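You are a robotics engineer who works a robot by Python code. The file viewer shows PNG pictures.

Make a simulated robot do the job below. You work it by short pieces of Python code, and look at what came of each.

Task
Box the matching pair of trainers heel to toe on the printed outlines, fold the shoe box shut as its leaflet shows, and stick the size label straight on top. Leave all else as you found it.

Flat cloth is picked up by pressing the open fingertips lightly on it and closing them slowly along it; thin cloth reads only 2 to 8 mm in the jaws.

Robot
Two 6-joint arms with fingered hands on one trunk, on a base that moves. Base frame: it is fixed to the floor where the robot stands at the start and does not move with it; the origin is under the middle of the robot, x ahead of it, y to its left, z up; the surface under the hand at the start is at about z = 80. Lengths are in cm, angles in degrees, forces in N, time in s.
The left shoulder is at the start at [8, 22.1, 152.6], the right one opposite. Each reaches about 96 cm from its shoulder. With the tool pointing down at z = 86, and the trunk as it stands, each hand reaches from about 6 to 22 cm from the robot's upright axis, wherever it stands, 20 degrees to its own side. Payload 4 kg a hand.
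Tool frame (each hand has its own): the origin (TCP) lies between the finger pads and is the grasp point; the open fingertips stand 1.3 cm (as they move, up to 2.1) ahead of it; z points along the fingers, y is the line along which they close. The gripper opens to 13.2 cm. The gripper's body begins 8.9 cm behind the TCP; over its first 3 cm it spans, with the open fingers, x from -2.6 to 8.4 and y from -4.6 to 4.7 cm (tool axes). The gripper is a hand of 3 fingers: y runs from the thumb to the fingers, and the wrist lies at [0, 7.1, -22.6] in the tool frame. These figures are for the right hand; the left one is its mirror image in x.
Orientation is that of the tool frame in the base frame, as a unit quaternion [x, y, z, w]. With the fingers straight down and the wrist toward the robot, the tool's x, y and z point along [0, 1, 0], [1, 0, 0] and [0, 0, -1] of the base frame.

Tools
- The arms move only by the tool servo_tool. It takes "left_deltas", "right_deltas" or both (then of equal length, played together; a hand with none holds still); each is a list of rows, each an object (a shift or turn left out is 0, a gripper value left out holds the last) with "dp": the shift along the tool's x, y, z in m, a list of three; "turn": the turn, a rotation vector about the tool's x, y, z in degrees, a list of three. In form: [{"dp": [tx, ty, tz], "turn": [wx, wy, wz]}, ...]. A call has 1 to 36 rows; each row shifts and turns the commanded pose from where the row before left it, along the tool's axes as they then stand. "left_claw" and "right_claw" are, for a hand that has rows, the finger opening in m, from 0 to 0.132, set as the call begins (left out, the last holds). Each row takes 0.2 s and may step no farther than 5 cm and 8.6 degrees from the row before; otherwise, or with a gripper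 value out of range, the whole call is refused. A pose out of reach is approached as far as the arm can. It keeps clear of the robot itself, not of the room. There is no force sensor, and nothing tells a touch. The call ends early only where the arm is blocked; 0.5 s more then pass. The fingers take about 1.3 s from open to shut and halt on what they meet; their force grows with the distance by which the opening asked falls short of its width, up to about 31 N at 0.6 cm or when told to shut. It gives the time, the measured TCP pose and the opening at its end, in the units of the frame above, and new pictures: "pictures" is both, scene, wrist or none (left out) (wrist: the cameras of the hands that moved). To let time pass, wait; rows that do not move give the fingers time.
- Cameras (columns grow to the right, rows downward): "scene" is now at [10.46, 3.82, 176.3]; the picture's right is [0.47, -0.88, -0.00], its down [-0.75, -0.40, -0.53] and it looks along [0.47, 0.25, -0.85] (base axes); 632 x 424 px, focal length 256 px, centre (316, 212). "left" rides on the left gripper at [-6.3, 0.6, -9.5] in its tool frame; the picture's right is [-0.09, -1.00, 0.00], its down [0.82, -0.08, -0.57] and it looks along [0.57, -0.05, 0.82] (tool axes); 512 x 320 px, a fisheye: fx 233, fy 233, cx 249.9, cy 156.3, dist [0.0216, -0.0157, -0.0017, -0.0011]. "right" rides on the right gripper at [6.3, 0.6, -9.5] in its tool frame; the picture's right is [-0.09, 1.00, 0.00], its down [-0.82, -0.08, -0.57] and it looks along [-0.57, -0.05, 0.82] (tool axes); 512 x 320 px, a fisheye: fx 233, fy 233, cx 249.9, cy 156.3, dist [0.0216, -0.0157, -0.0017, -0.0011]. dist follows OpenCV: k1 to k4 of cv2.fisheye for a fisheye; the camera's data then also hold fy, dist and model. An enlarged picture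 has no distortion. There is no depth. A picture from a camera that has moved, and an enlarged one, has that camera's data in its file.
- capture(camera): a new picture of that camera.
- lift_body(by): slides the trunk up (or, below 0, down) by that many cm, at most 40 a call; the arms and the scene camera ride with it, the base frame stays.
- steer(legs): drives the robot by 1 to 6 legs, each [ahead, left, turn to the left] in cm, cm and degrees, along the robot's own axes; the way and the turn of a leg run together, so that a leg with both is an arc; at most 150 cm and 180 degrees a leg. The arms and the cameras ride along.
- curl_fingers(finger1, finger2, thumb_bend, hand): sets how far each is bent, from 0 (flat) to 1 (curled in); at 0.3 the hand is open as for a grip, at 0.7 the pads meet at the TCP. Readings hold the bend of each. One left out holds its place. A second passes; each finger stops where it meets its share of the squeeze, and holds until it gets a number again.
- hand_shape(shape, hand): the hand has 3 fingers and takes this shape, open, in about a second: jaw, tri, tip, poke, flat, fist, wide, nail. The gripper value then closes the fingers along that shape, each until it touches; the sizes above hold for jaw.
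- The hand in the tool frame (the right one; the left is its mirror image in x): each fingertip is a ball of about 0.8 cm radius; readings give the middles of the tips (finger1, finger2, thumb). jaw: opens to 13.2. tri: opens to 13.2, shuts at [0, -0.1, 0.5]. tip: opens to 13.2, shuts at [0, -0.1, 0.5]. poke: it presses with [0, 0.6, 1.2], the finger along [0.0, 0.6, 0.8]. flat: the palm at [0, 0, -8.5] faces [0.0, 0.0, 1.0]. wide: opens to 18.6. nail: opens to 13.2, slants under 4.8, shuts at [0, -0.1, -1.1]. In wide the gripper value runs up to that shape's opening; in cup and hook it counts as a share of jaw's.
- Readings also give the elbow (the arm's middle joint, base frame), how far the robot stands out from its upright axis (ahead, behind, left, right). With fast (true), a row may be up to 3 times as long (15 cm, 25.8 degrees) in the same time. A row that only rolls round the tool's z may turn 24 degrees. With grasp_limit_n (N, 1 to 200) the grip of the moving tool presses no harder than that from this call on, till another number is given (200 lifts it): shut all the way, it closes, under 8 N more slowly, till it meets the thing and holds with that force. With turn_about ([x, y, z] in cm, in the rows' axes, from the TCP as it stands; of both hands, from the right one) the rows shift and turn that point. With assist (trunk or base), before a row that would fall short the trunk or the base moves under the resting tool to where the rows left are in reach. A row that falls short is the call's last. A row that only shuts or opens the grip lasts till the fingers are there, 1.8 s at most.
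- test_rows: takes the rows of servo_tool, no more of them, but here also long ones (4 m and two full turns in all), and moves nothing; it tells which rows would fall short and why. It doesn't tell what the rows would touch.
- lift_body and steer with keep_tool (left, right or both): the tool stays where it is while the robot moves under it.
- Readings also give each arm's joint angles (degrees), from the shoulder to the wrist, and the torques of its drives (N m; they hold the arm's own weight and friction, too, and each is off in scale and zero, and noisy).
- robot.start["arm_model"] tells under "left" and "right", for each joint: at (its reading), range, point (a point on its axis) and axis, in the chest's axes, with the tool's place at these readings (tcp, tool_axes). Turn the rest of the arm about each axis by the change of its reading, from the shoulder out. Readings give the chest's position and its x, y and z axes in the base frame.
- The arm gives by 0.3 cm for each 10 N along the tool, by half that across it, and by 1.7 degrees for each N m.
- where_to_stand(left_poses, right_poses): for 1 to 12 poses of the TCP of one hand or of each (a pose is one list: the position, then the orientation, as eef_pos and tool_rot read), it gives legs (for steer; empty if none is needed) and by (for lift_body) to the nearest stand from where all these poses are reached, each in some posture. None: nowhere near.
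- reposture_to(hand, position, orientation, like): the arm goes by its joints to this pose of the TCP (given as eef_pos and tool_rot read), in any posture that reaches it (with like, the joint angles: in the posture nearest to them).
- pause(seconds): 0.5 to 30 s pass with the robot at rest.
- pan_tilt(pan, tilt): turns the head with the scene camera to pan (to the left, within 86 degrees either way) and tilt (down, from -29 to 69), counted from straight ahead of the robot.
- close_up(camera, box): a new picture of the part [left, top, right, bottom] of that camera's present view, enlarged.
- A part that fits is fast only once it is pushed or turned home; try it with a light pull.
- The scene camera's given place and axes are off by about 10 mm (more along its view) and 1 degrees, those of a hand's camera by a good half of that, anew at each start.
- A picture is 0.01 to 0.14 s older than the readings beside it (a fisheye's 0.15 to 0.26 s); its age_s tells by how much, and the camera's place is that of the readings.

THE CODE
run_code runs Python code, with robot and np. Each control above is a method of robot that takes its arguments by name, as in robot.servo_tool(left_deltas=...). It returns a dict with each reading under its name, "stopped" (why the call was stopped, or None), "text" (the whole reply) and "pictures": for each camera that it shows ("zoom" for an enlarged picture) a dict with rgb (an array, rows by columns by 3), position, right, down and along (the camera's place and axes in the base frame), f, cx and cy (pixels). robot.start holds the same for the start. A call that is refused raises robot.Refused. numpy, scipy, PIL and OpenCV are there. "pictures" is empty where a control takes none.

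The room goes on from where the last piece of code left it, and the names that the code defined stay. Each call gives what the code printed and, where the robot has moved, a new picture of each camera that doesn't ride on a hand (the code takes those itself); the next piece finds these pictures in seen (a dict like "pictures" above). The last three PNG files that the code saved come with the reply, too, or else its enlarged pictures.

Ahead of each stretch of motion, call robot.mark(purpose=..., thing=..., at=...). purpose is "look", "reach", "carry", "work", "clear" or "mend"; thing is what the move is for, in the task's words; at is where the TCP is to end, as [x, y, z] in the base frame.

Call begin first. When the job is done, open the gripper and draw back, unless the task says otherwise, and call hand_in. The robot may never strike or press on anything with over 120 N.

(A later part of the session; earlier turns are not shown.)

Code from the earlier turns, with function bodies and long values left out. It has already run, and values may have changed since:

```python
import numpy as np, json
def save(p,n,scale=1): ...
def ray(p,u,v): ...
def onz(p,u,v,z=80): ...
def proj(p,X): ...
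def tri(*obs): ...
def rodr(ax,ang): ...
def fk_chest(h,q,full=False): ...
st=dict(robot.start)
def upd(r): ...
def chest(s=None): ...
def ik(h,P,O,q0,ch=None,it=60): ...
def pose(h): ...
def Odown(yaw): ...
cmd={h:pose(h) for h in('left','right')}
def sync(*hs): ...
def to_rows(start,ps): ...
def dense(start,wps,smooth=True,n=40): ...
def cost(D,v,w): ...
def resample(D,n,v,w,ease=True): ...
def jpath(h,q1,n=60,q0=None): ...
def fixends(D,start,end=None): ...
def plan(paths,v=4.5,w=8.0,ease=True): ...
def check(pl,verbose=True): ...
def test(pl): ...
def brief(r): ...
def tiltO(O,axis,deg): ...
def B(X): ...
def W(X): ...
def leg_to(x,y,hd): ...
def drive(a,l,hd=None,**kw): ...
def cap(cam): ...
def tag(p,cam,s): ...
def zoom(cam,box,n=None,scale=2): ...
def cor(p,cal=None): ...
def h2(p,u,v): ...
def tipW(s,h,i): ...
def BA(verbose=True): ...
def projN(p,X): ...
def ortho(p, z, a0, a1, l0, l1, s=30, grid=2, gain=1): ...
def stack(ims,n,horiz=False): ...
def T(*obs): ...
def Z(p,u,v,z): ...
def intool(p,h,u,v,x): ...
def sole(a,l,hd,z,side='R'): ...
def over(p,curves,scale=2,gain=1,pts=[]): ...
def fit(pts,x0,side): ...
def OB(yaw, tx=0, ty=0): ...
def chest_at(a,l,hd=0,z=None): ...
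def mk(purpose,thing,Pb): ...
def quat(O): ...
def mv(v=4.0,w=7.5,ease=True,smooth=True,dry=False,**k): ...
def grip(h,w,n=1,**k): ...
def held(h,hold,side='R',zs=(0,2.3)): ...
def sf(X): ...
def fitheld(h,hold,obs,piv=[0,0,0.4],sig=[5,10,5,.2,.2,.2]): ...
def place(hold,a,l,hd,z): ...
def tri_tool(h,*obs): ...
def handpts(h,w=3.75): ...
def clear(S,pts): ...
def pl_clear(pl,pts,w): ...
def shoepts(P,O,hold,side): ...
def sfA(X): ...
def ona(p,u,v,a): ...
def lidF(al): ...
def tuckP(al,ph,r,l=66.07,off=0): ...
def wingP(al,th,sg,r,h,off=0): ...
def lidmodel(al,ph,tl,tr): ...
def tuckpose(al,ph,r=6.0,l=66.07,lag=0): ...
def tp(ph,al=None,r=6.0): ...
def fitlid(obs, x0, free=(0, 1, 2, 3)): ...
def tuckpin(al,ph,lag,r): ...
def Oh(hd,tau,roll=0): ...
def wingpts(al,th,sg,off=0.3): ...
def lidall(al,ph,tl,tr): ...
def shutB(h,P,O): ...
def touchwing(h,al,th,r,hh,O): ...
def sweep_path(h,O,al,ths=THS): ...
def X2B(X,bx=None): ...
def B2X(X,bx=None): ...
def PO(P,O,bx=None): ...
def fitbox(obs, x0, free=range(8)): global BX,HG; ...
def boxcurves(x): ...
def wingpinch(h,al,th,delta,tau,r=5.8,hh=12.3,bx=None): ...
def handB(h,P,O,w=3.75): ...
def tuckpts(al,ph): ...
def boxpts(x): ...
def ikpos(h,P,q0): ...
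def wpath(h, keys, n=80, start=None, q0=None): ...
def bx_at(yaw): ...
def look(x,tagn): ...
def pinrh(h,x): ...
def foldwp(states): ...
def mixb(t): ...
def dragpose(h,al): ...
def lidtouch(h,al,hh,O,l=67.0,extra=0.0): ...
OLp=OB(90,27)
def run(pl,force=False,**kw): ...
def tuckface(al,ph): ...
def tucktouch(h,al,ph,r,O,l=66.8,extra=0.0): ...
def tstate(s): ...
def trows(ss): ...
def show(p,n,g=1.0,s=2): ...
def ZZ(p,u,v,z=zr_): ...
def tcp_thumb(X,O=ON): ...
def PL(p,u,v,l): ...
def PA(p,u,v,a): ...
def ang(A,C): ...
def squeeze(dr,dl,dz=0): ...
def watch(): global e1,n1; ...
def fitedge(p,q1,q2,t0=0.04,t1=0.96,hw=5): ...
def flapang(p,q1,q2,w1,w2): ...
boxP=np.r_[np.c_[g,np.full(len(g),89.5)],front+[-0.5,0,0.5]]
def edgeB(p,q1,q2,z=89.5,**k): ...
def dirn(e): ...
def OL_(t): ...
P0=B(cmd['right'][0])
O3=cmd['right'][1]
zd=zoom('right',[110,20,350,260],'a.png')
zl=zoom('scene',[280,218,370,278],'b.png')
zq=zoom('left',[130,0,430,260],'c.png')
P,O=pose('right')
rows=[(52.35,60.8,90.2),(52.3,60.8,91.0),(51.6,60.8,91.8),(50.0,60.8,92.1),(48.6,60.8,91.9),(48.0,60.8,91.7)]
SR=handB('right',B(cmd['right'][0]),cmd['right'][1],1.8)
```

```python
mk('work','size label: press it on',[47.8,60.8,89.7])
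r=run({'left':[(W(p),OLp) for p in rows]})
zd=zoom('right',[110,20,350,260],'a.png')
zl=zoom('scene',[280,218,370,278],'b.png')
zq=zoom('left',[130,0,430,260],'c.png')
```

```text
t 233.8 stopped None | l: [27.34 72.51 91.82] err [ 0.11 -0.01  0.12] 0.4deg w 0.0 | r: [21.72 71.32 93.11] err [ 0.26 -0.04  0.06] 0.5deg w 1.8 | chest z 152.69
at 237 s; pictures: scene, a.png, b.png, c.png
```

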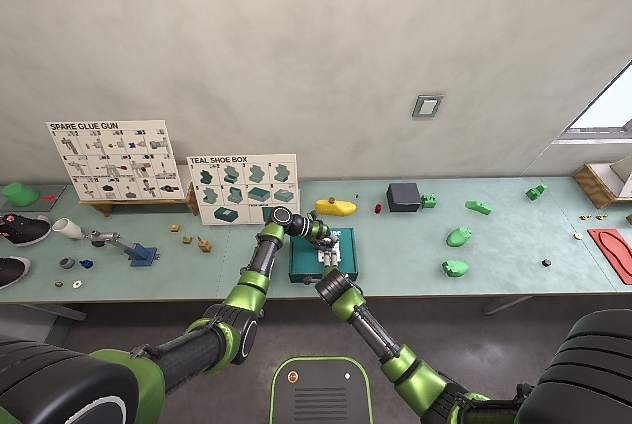

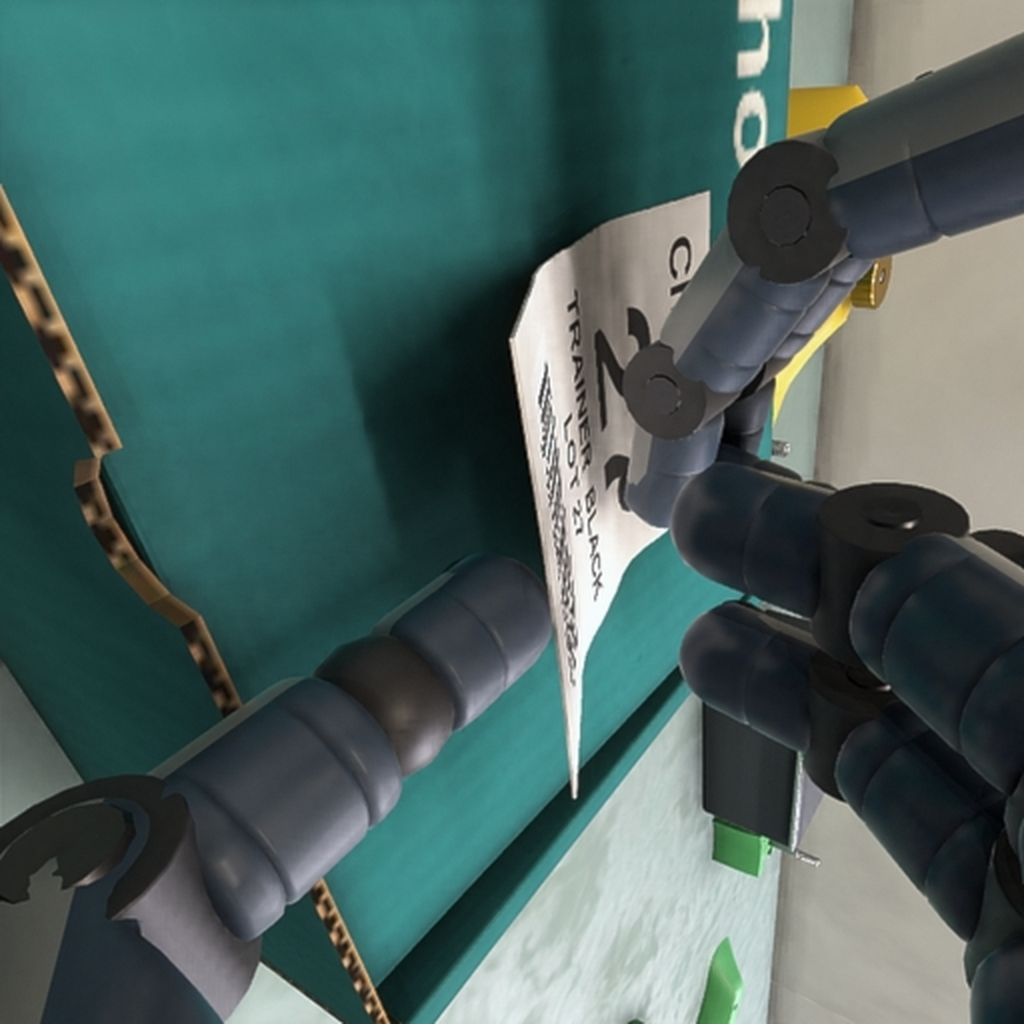

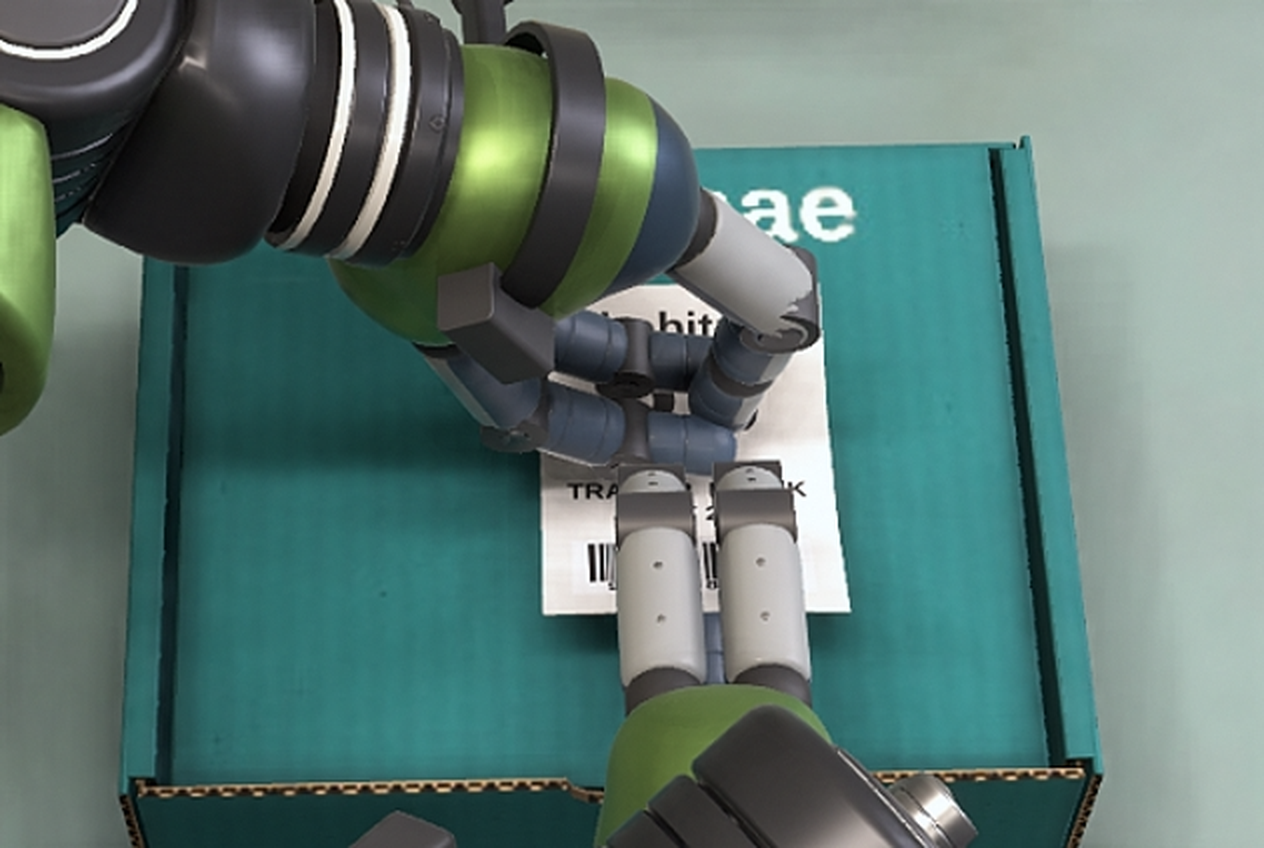

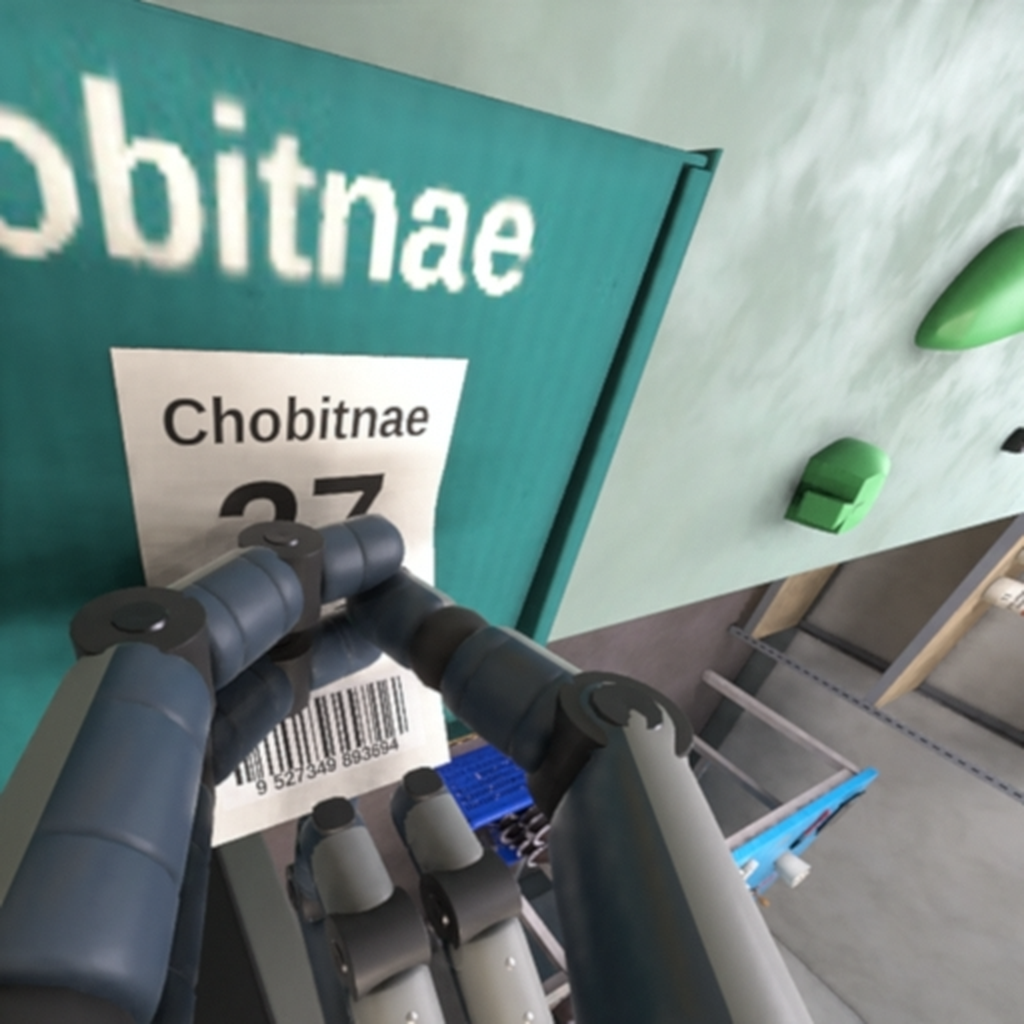

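```python
for z_ in (89.4,):
  for nm,p,q1,q2 in [('label far (left)',zq,(111,348),(468,359)),('lid back (left)',zq,(150,2),(680,150)),('lid right',zq,(686,175),(530,600)),('label right',zq,(468,359),(440,470))]:
    e=edgeB(p,q1,q2,z=z_,hw=3); print(nm,e,dirn(e))
print('scene box', [np.round(Z(*h2(zl,u,v),89.45),2).tolist() for u,v in [(1028,137),(1104,772),(120,792)]])
```

```text
label far (left) (array([52.81, 64.95]), array([52.72, 57.15])) -0.66
lid back (left) (array([57.1 , 63.72]), array([57.09, 52.23])) -0.05
lid right (array([56.7 , 51.94]), array([45.13, 52.71])) -93.81
label right (array([52.72, 57.14]), array([50.05, 57.29])) -93.22
scene box [[57.13, 51.37, 89.45], [38.81, 51.2, 89.45], [38.72, 75.7, 89.45]]
at 237 s; pictures: none, as the robot has not moved
```

```python
rows=[(47.75,60.8,91.2),(47.6,60.8,90.7),(47.55,60.8,90.2),(47.55,60.8,89.8),(47.55,60.8,89.5),(47.55,60.8,89.4)]
r=run({'left':[(W(p),OLp) for p in rows]})
print(st['left_joint torques'],st['right_joint torques'],B(pose('left')[0]),st['right_fingertips'])
zd=zoom('right',[110,20,350,260],'a.png')
zk=zoom('right',[195,120,275,200],'b.png')
zq=zoom('left',[130,0,430,260],'c.png')
```

```text
t 240.9 stopped None | l: [26.79 72.72 90.18] err [-0.01  0.34  0.78] 0.5deg w 0.0 | r: [21.56 71.26 92.97] err [ 0.1  -0.1  -0.08] 0.5deg w 1.8 | chest z 152.69
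[-0.71, 9.76, 0.4, 0.5, -0.72, 0.9, -0.47] [-0.18, 7.28, -0.59, 10.21, 0.11, 0.39, 0.03] [47.65 61.12 90.18] [[1.19, 1.73, 0.5], [-1.2, 1.71, 0.54], [-0.02, -1.82, 0.37]]
at 241 s; pictures: scene, a.png, b.png, c.png
```

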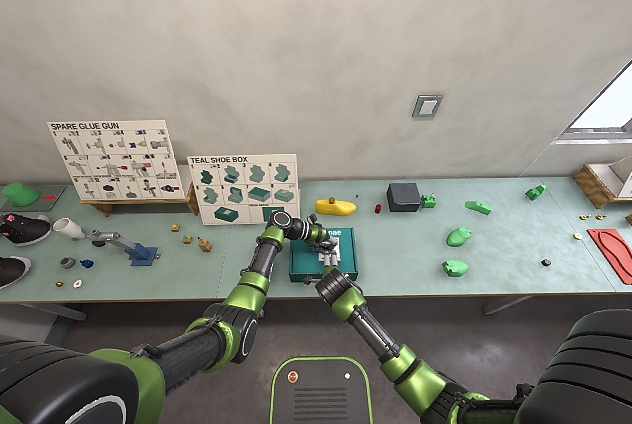

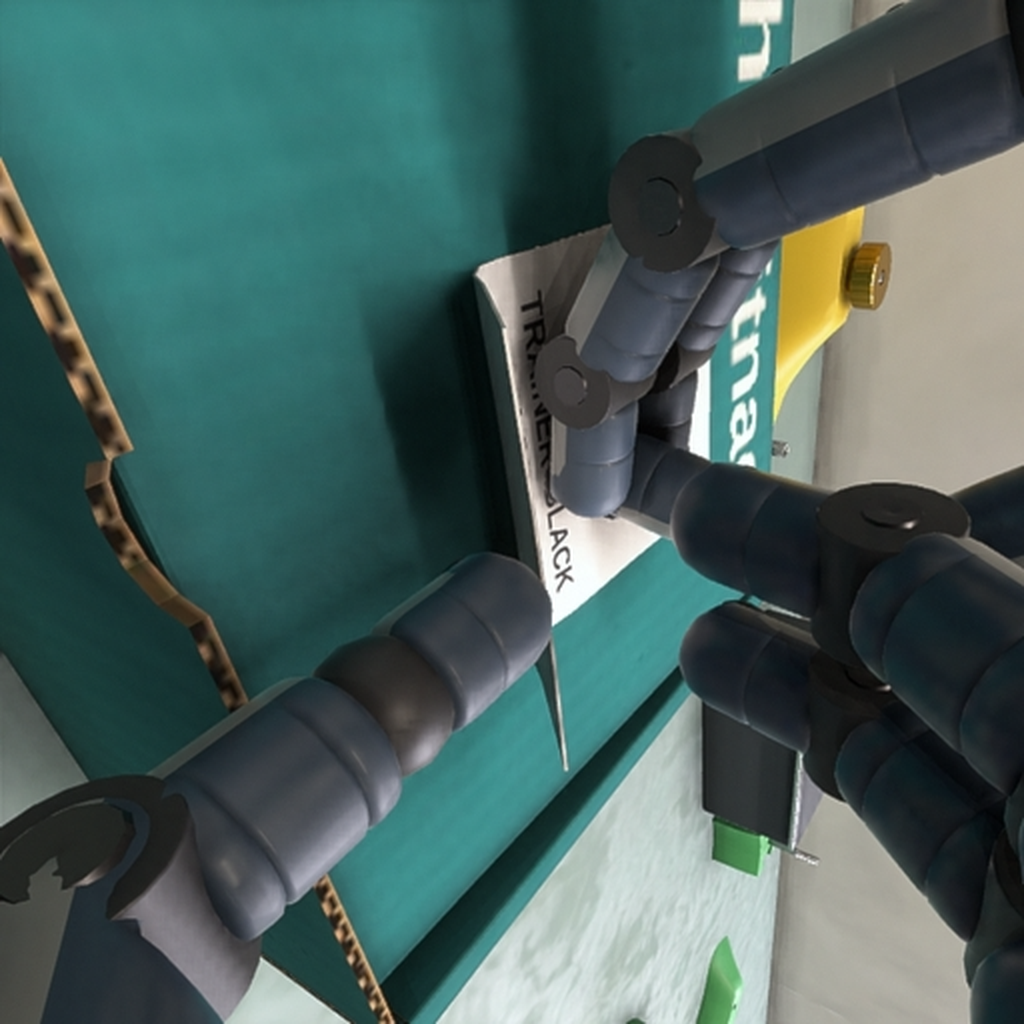

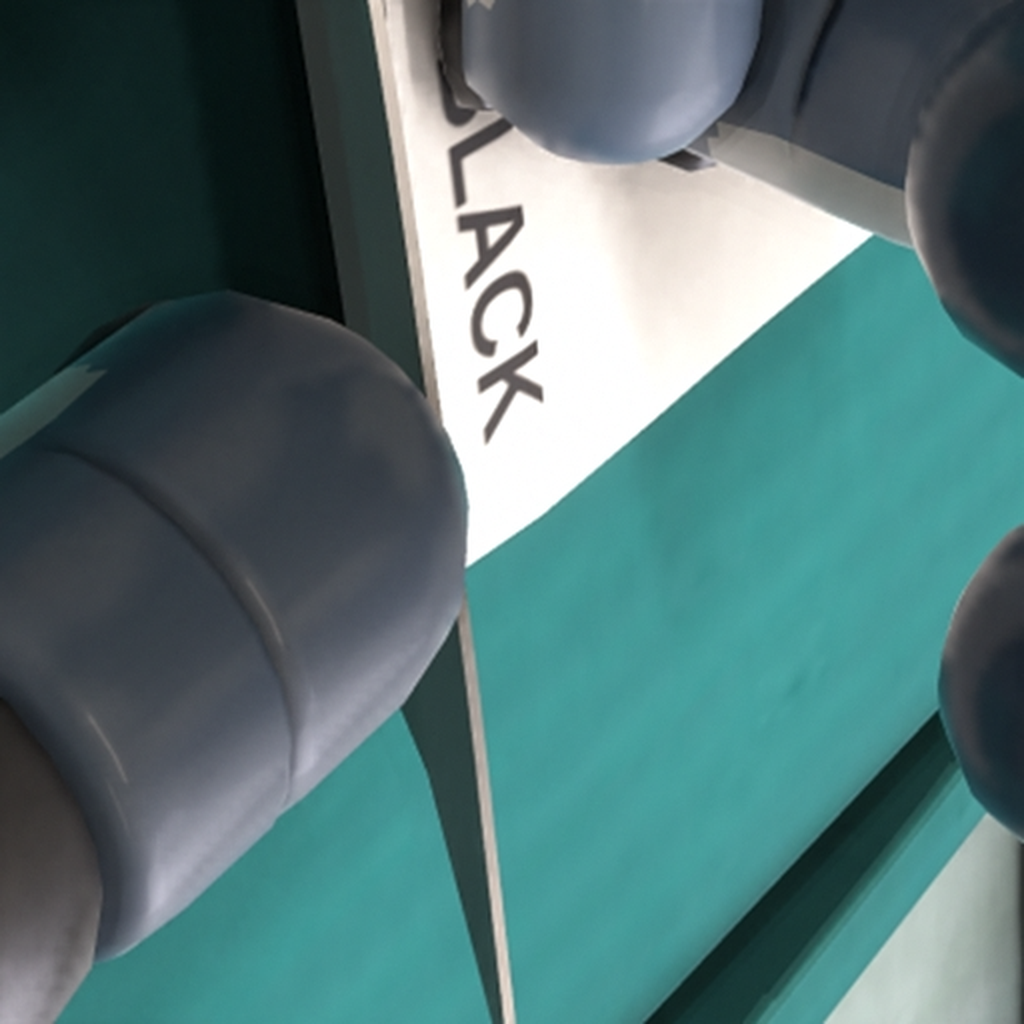

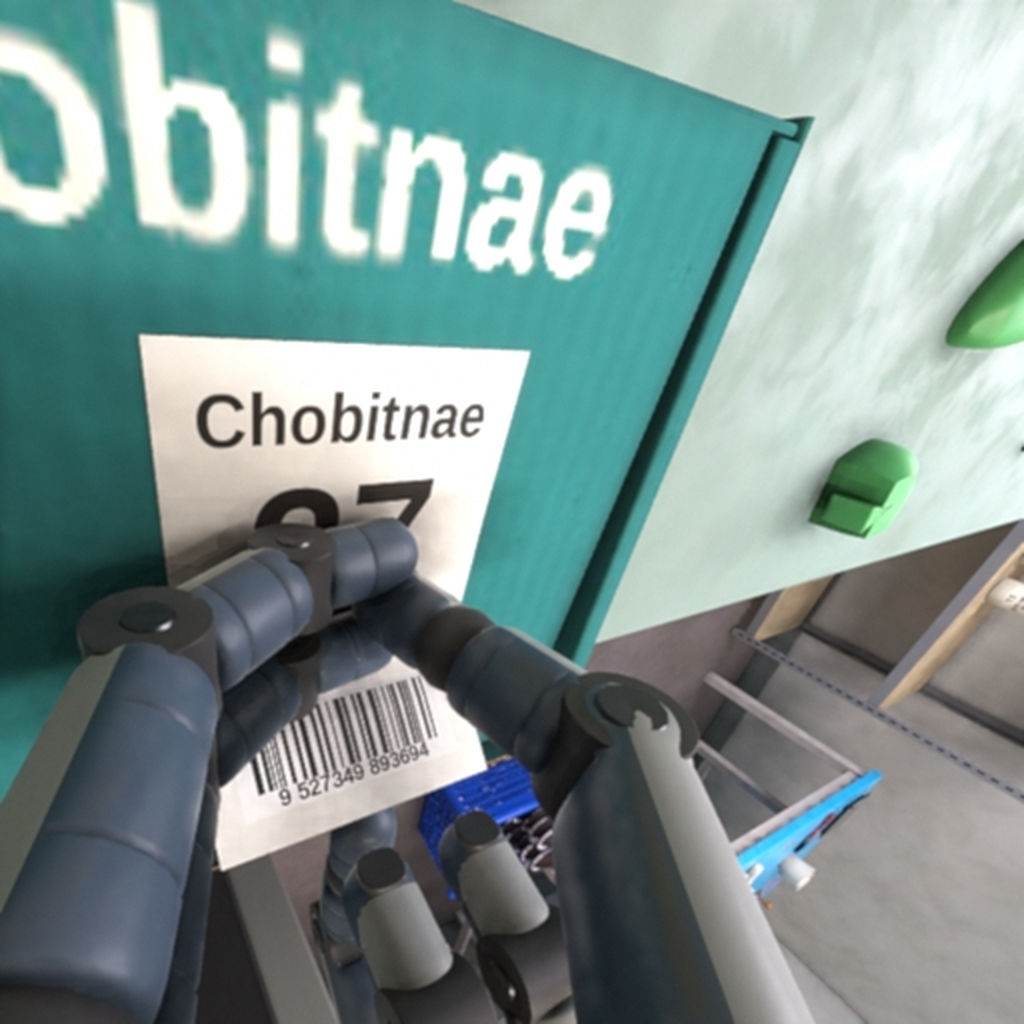

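```python
P0=B(cmd['right'][0])
rows=[(P0+np.array(o),O3) for o in [(-0.3,0,0.05),(-0.8,0,0.15),(-1.5,0,0.4),(-2.2,-0.1,0.8),(-2.6,-0.3,1.1)]]
mk('clear','size label',rows[-1][0])
r=run({'right':[(W(p),o) for p,o in rows]})
zd=zoom('right',[110,20,350,260],'a.png')
zl=zoom('scene',[280,218,370,278],'b.png')
zq=zoom('left',[130,0,430,260],'c.png')
```

```text
t 242.9 stopped None | l: [26.84 72.75 90.17] err [0.04 0.37 0.77] 0.3deg w 0.0 | r: [19.23 70.12 94.05] err [ 0.16 -0.16 -0.1 ] 0.5deg w 1.8 | chest z 152.68
at 243 s; pictures: scene, a.png, b.png, c.png
```

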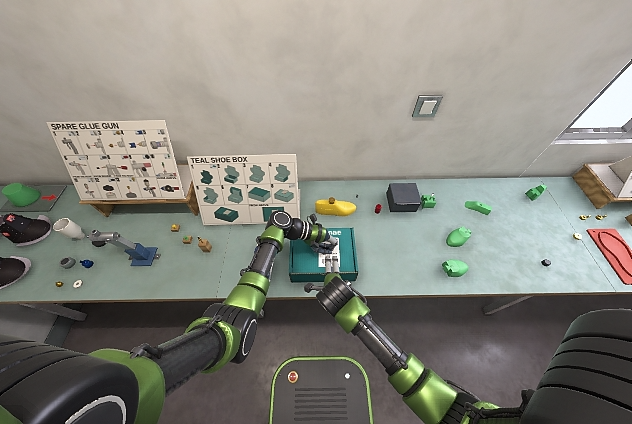

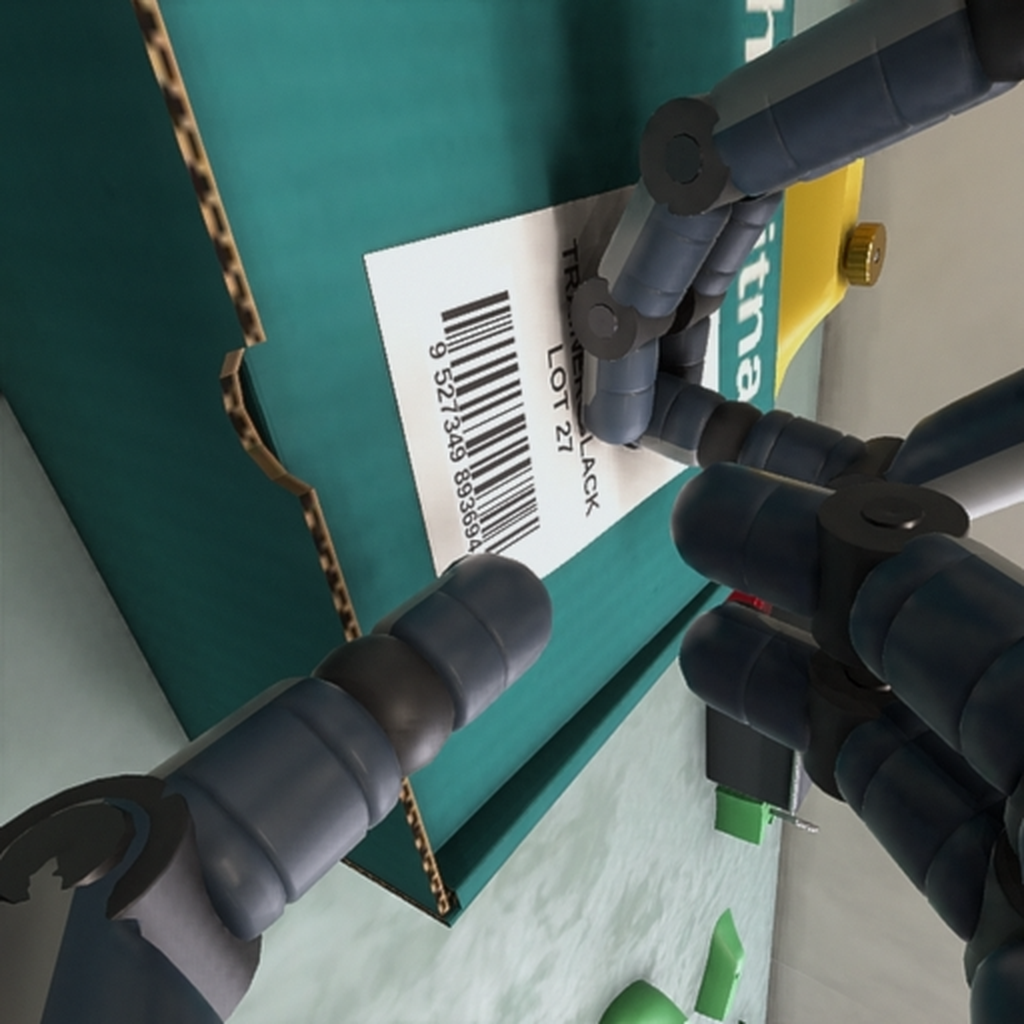

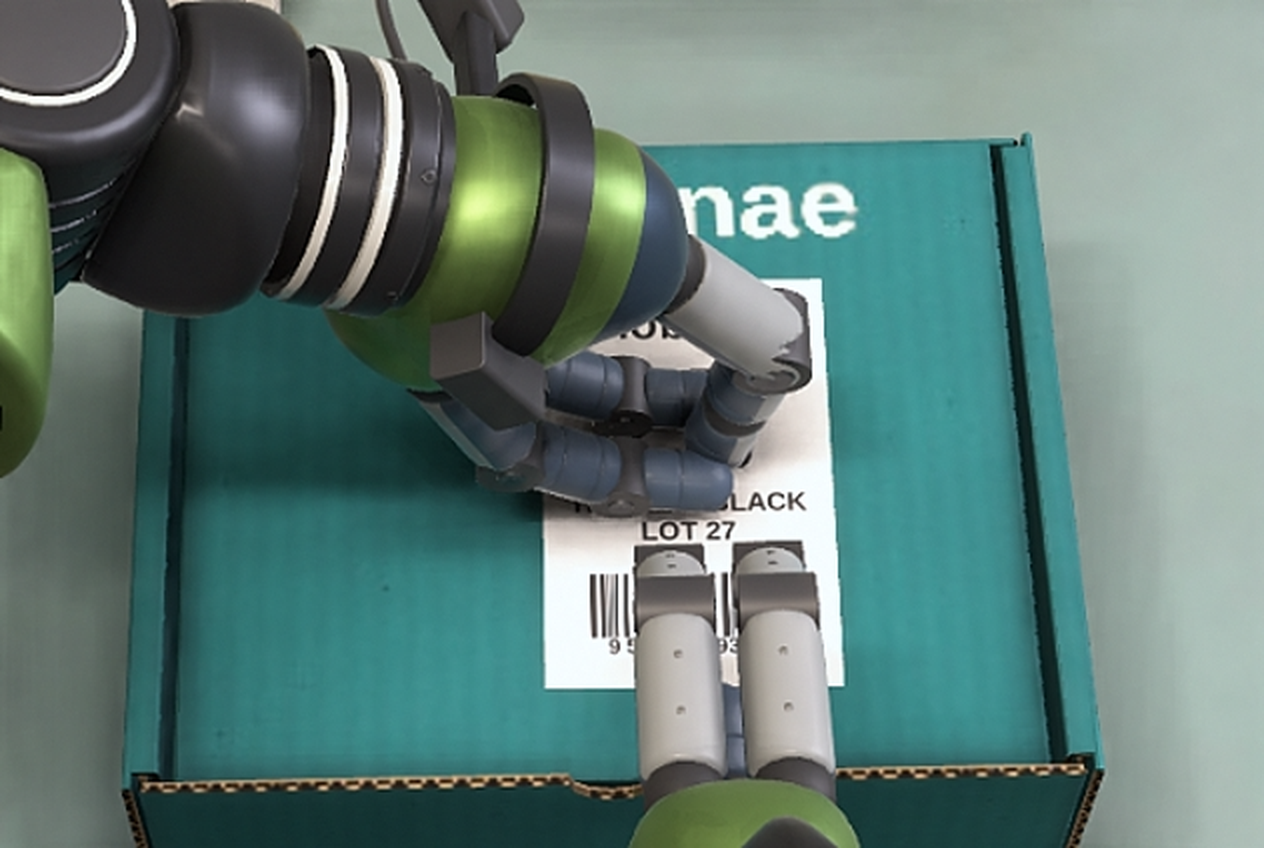

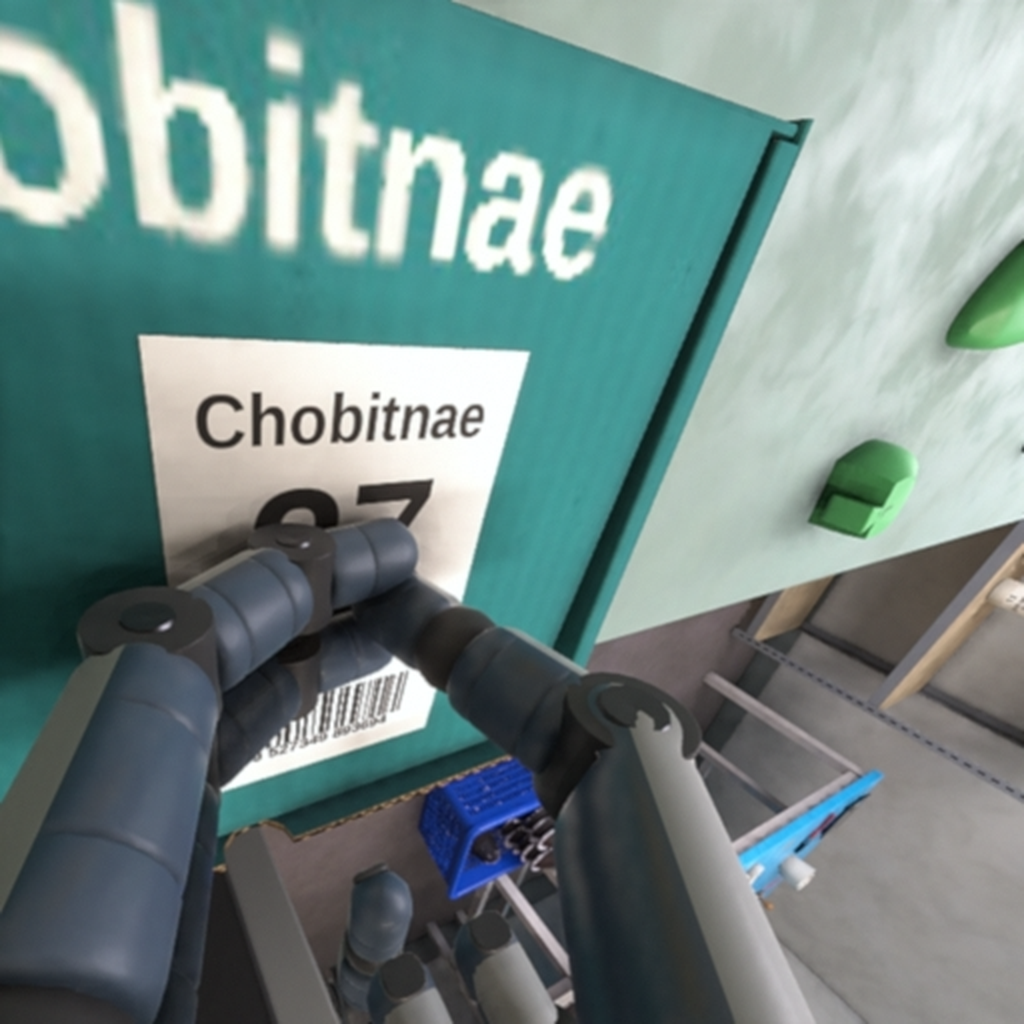

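```python
Lrows=[(47.55,60.8,89.9),(47.5,60.8,90.7),(46.9,60.8,91.3),(45.6,60.8,91.5),(44.2,60.8,91.3),(43.45,60.8,90.8),(43.3,60.8,90.2),(43.3,60.8,89.7),(43.3,60.8,89.4),(43.3,60.8,89.3),(43.3,60.8,89.3),(43.3,60.8,89.3)]
Rway=[([37.6,57.5,96.8],Oh(-1,32)),([36,49,101.5],Oh(0,33)),([35.5,41,105],Oh(0,35))]
D=dense(cmd['right'],[(W(p),o) for p,o in Rway],True)
pr=plan({'right':D},2.7,7.5,True)['right']; print(len(pr))
pr=pr+[pr[-1]]*(len(Lrows)-len(pr))
pl={'left':[(W(p),OLp) for p in Lrows],'right':pr}
check(pl); test(pl)
out=[]
for (pl_,ol),(pr_,or_) in zip(pl['left'],pl['right']):
    SR=handB('right',B(pr_),or_,8); out.append(round(min((np.linalg.norm(S[:3]-SR[:,:3],axis=1)-SR[:,3]).min()-S[3] for S in shutB('left',B(pl_),ol)),1))
print(out); print([clear(handB('right',B(p),o,min(8,1.8+2*(i+1))),boxP+[-1.9,0,0])[0] for i,(p,o) in enumerate(pr)])
```

```text
10
left rows 12 ik err 0.02 margin 39.8 max dq 3.4 q end [-14.   8.   0.  71.  69. -73.  85.]
right rows 12 ik err 0.0 margin 11.8 max dq 7.4 q end [  6. -30.   0. 135.   2. -91.  -6.]
every row is in reach
left fingertips at the last pose, as now bent (base frame): [[23.9, 71.2, 89.0], [21.6, 70.6, 89.0], [22.9, 70.6, 89.2]]
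right fingertips at the last pose, as now bent (base frame): [[22.3, 51.3, 106.0], [23.0, 49.0, 106.0], [20.7, 49.5, 103.2]]
[np.float64(2.8), np.float64(4.5), np.float64(5.9), np.float64(6.7), np.float64(8.2), np.float64(10.6), np.float64(13.3), np.float64(15.8), np.float64(18.1), np.float64(19.3), np.float64(19.3), np.float64(19.3)]
[2.59, 3.82, 4.92, 6.19, 7.4, 8.79, 10.58, 12.56, 14.66, 15.74, 15.74, 15.74]
at 243 s; pictures: scene
```

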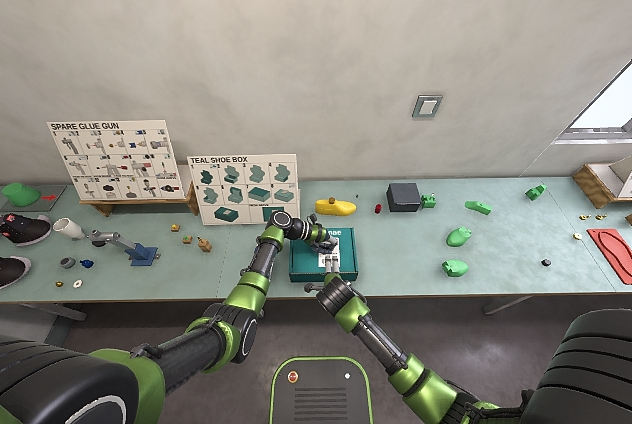

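```python
Rway=[([38.2,57.2,97.0],Oh(-1,32)),([39,48.5,101.5],Oh(0,33)),([42,38,105],Oh(0,33))]
pr=plan({'right':dense(cmd['right'],[(W(p),o) for p,o in Rway],True)},2.7,7.5,True)['right']; print(len(pr))
pr=pr+[pr[-1]]*(len(Lrows)-len(pr))
pl={'left':[(W(p),OLp) for p in Lrows],'right':pr}
check(pl)
mk('work','size label: press it on',Lrows[-1])
r=run(pl,right_claw=0.07,grasp_limit_n=200)
print(st['left_joint torques'],B(pose('left')[0]))
zl=zoom('scene',[280,222,370,284],'b.png')
zq=zoom('left',[130,0,430,260],'c.png')
```

```text
11
left rows 12 ik err 0.02 margin 39.8 max dq 3.4 q end [-14.   8.   0.  71.  69. -73.  85.]
right rows 12 ik err 0.0 margin 18.9 max dq 6.8 q end [ 12. -19.   0. 127.   3. -92. -11.]
t 246.3 stopped None | l: [22.73 70.97 89.78] err [-0.02 -0.12  0.48] 0.5deg w 0.0 | r: [ 28.39  48.97 104.94] err [-0.06 -0.01 -0.06] 0.1deg w 6.92 | chest z 152.68
[-0.17, 8.85, 0.16, 1.54, -0.81, 0.85, -0.38] [43.25 60.69 89.78]
at 246 s; pictures: scene, b.png, c.png
```

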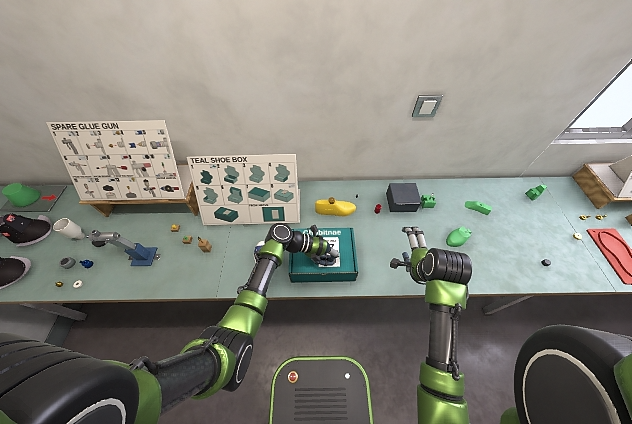

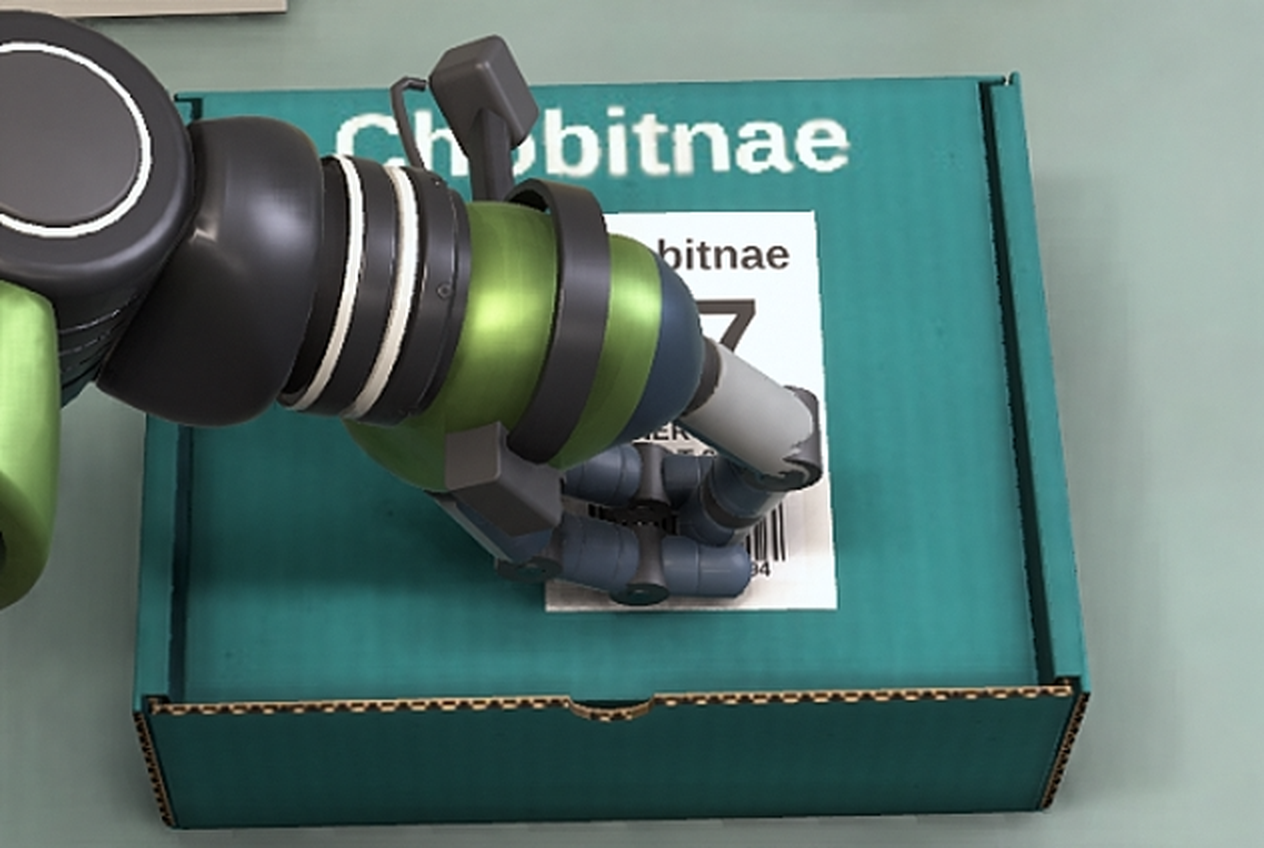

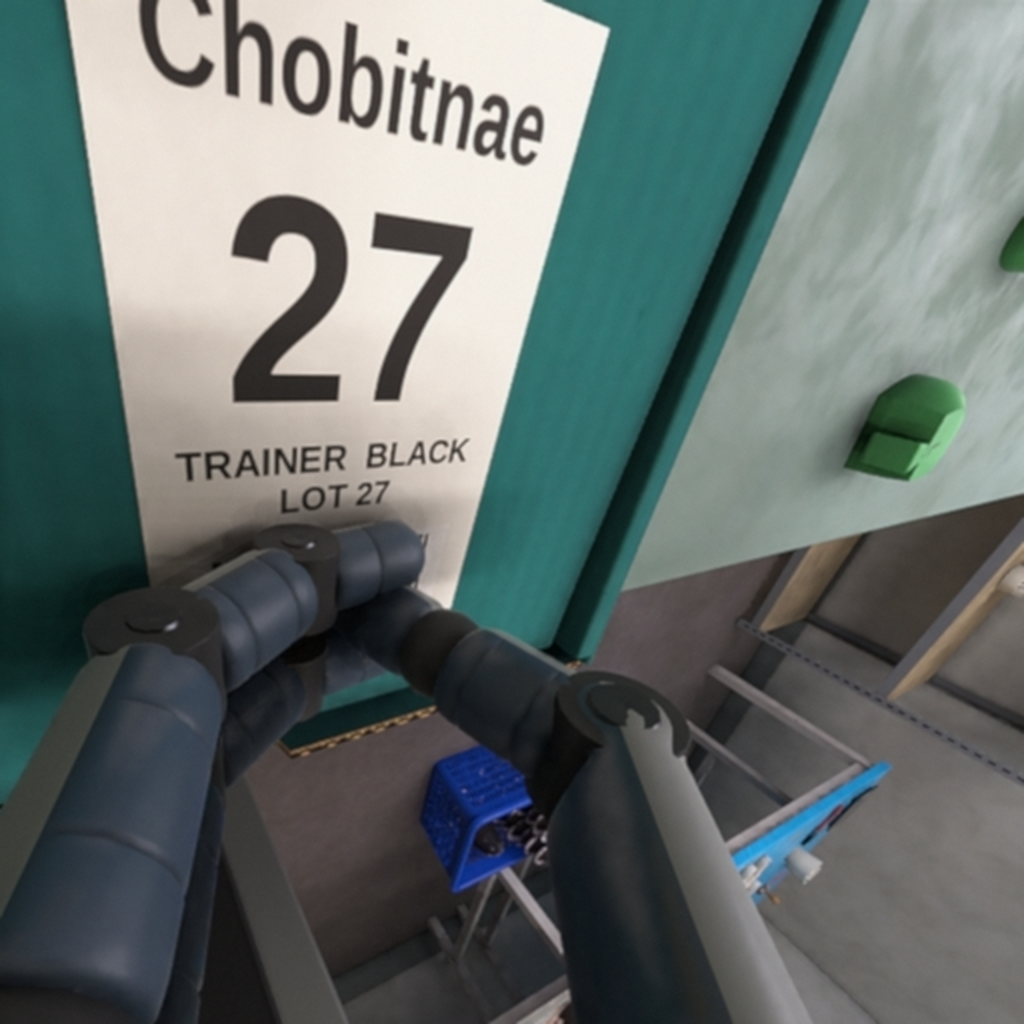

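```python
Lrows=[(43.3,60.8,89.8),(43.5,60.8,90.7),(44.6,60.8,91.4),(46.6,60.8,91.7),(48.8,60.8,91.6),(50.3,60.8,91.1),(50.8,60.8,90.5),(50.8,60.8,90.0),(50.8,60.8,89.65),(50.8,60.8,89.55),(50.8,60.8,89.55),(50.8,60.8,89.55),(50.8,60.8,90.1),(50.8,60.8,91.1),(50.7,61.2,92.6),(50.5,62.2,94.2)]
mk('work','size label: press it on',(50.8,60.8,89.55))
r=run({'left':[(W(p),OLp) for p in Lrows]})
OE=OB(90,22,-5)
Lway=[([49.5,67,99],OLp),([47,76,104],OB(90,24,-3)),([45,84,106],OE)]
pl=mv(left=Lway,v=3.8,dry=True)
```

```text
t 250.0 stopped None | l: [29.29 74.46 94.1 ] err [ 0.11 -0.16 -0.1 ] 0.3deg w 0.0 | r: [ 28.48  49.02 104.96] err [ 0.03  0.04 -0.04] 0.1deg w 6.92 | chest z 152.66
left rows 8 ik err 0.0 margin 5.5 max dq 6.8 q end [  16.    7.    0.  103.   67. -110.   98.]
every row is in reach
left fingertips at the last pose, as now bent (base frame): [[18.7, 93.9, 105.8], [16.4, 93.2, 105.7], [17.4, 93.8, 105.9]]
at 251 s; pictures: scene
```

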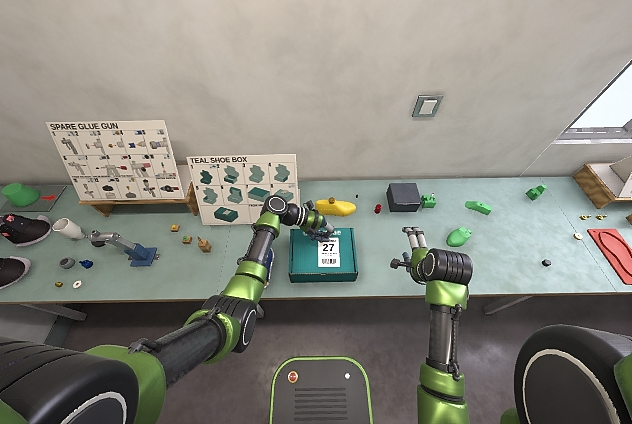

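```python
zq=zoom('left',[130,0,430,260],'a.png')
R=cap('right'); show(R,'b.png')
zl=zoom('scene',[280,222,370,284],'c.png')
```

```text
at 255 s; pictures: a.png, b.png, c.png
```

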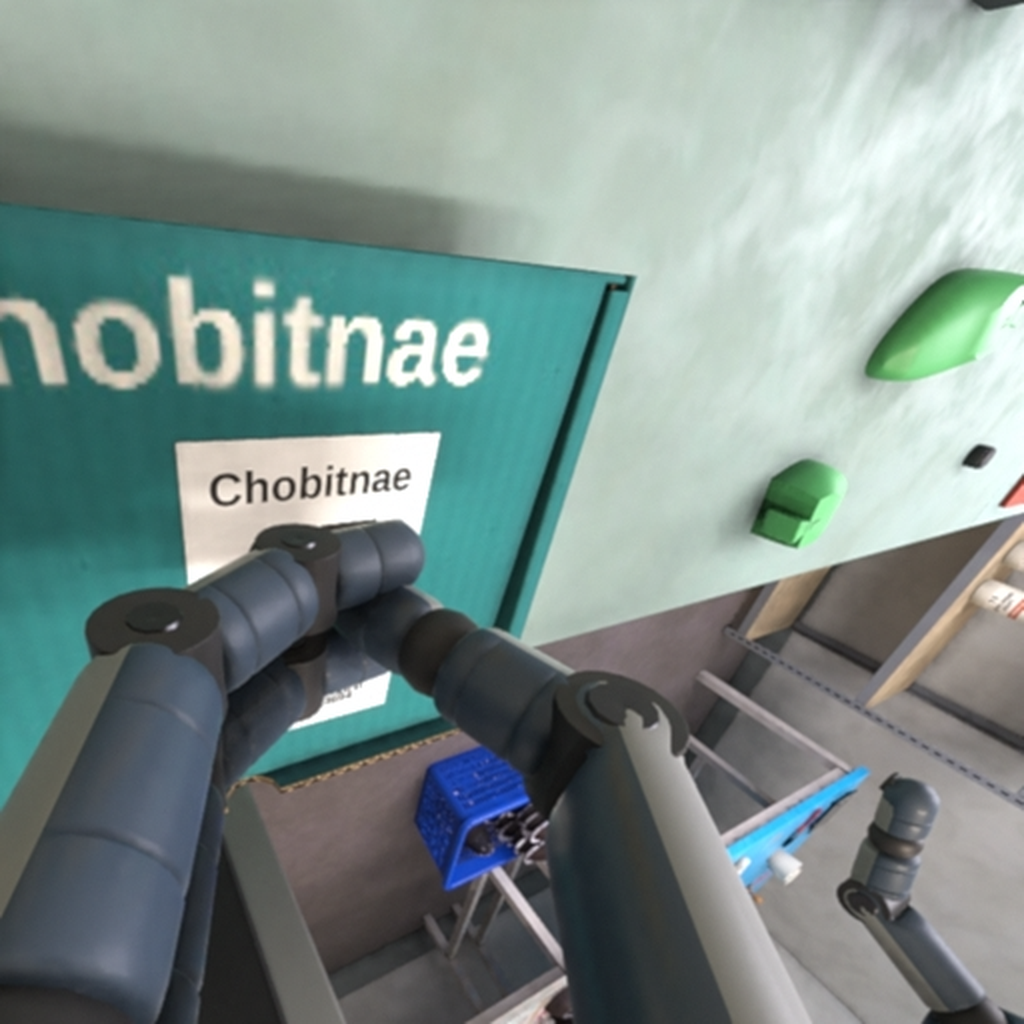

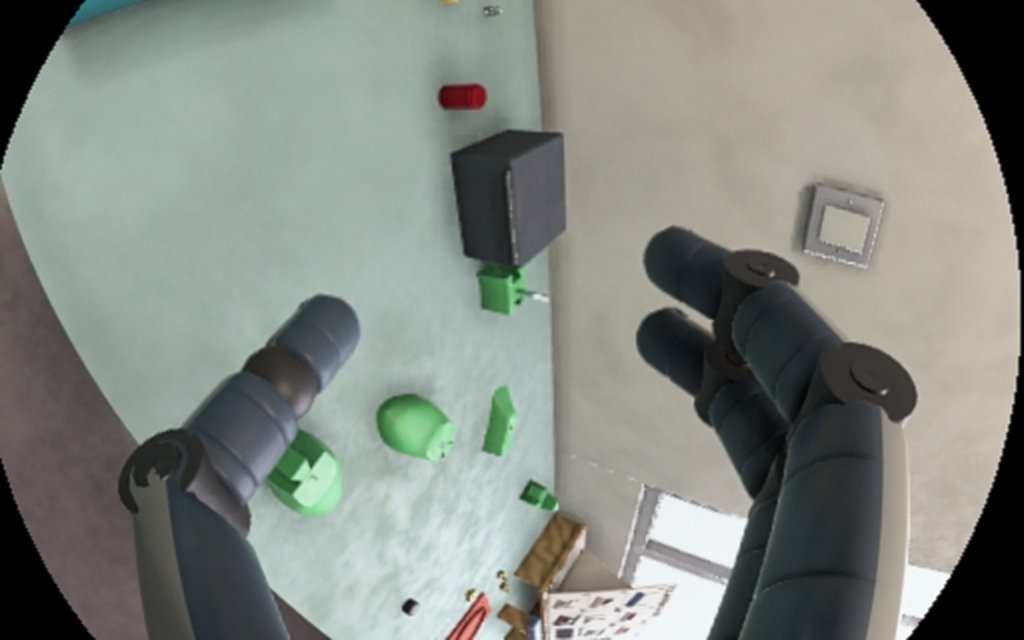

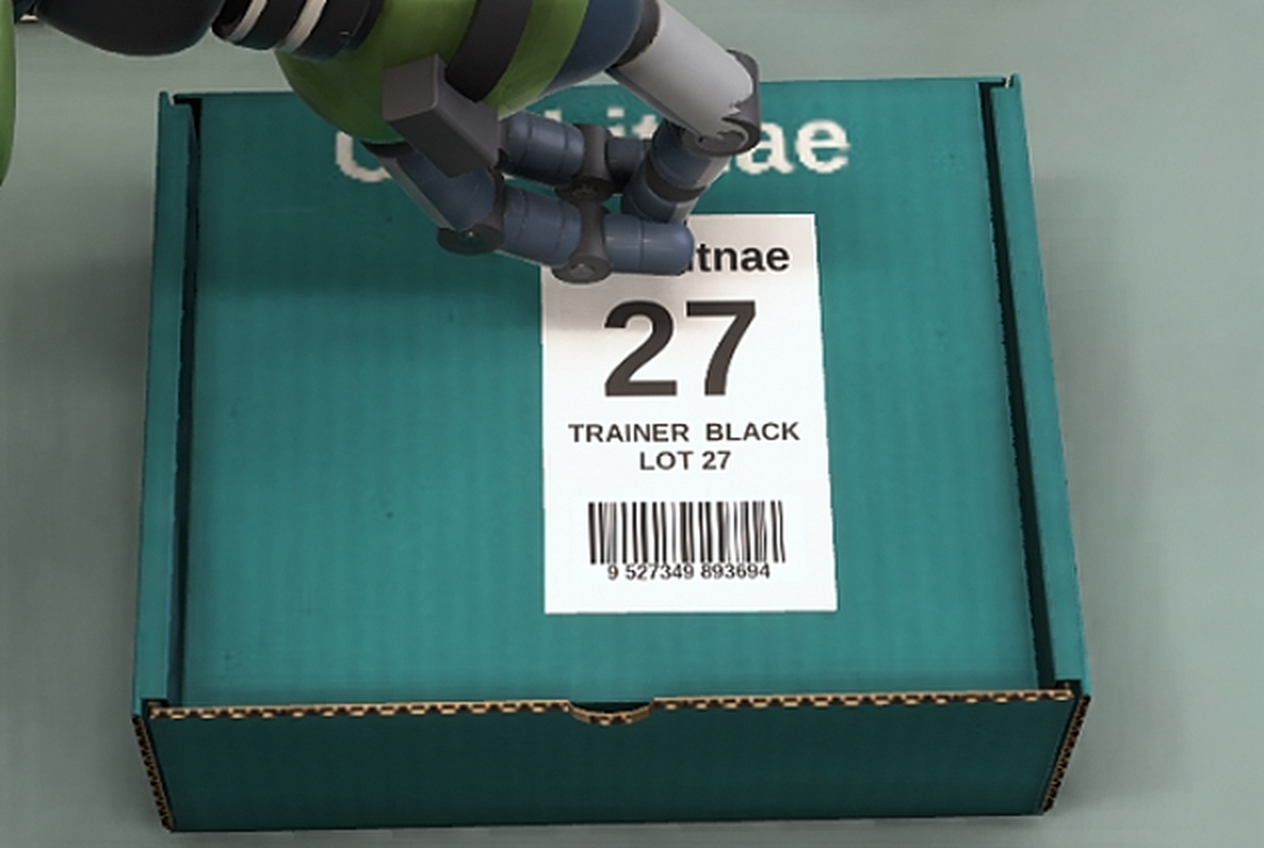

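```python
Lway=[([49.8,66,99],OLp),([48,74,103.5],OB(90,24,-5)),([47,82,105.5],OB(90,22,-10))]
pl=mv(left=Lway,v=3.8,dry=True)
mk('clear','shoe box',Lway[-1][0])
r=run(pl,left_claw=0.07)
zl=zoom('scene',[280,222,370,284],'a.png')
zs=zoom('scene',[170,140,500,310],'b.png')
zq=zoom('left',[230,60,400,230],'c.png')
```

```text
left rows 8 ik err 0.0 margin 12.1 max dq 6.8 q end [  14.    6.    0.  103.   65. -103.   95.]
every row is in reach
left fingertips at the last pose, as now bent (base frame): [[21.2, 92.6, 105.4], [18.9, 91.9, 105.1], [19.9, 92.5, 105.4]]
t 259.9 stopped None | l: [ 20.11  92.49 105.44] err [ 0.29  0.08 -0.06] 0.3deg w 6.97 | r: [ 28.46  49.04 104.96] err [ 0.01  0.06 -0.04] 0.1deg w 6.92 | chest z 152.65
at 260 s; pictures: scene, a.png, b.png, c.png
```

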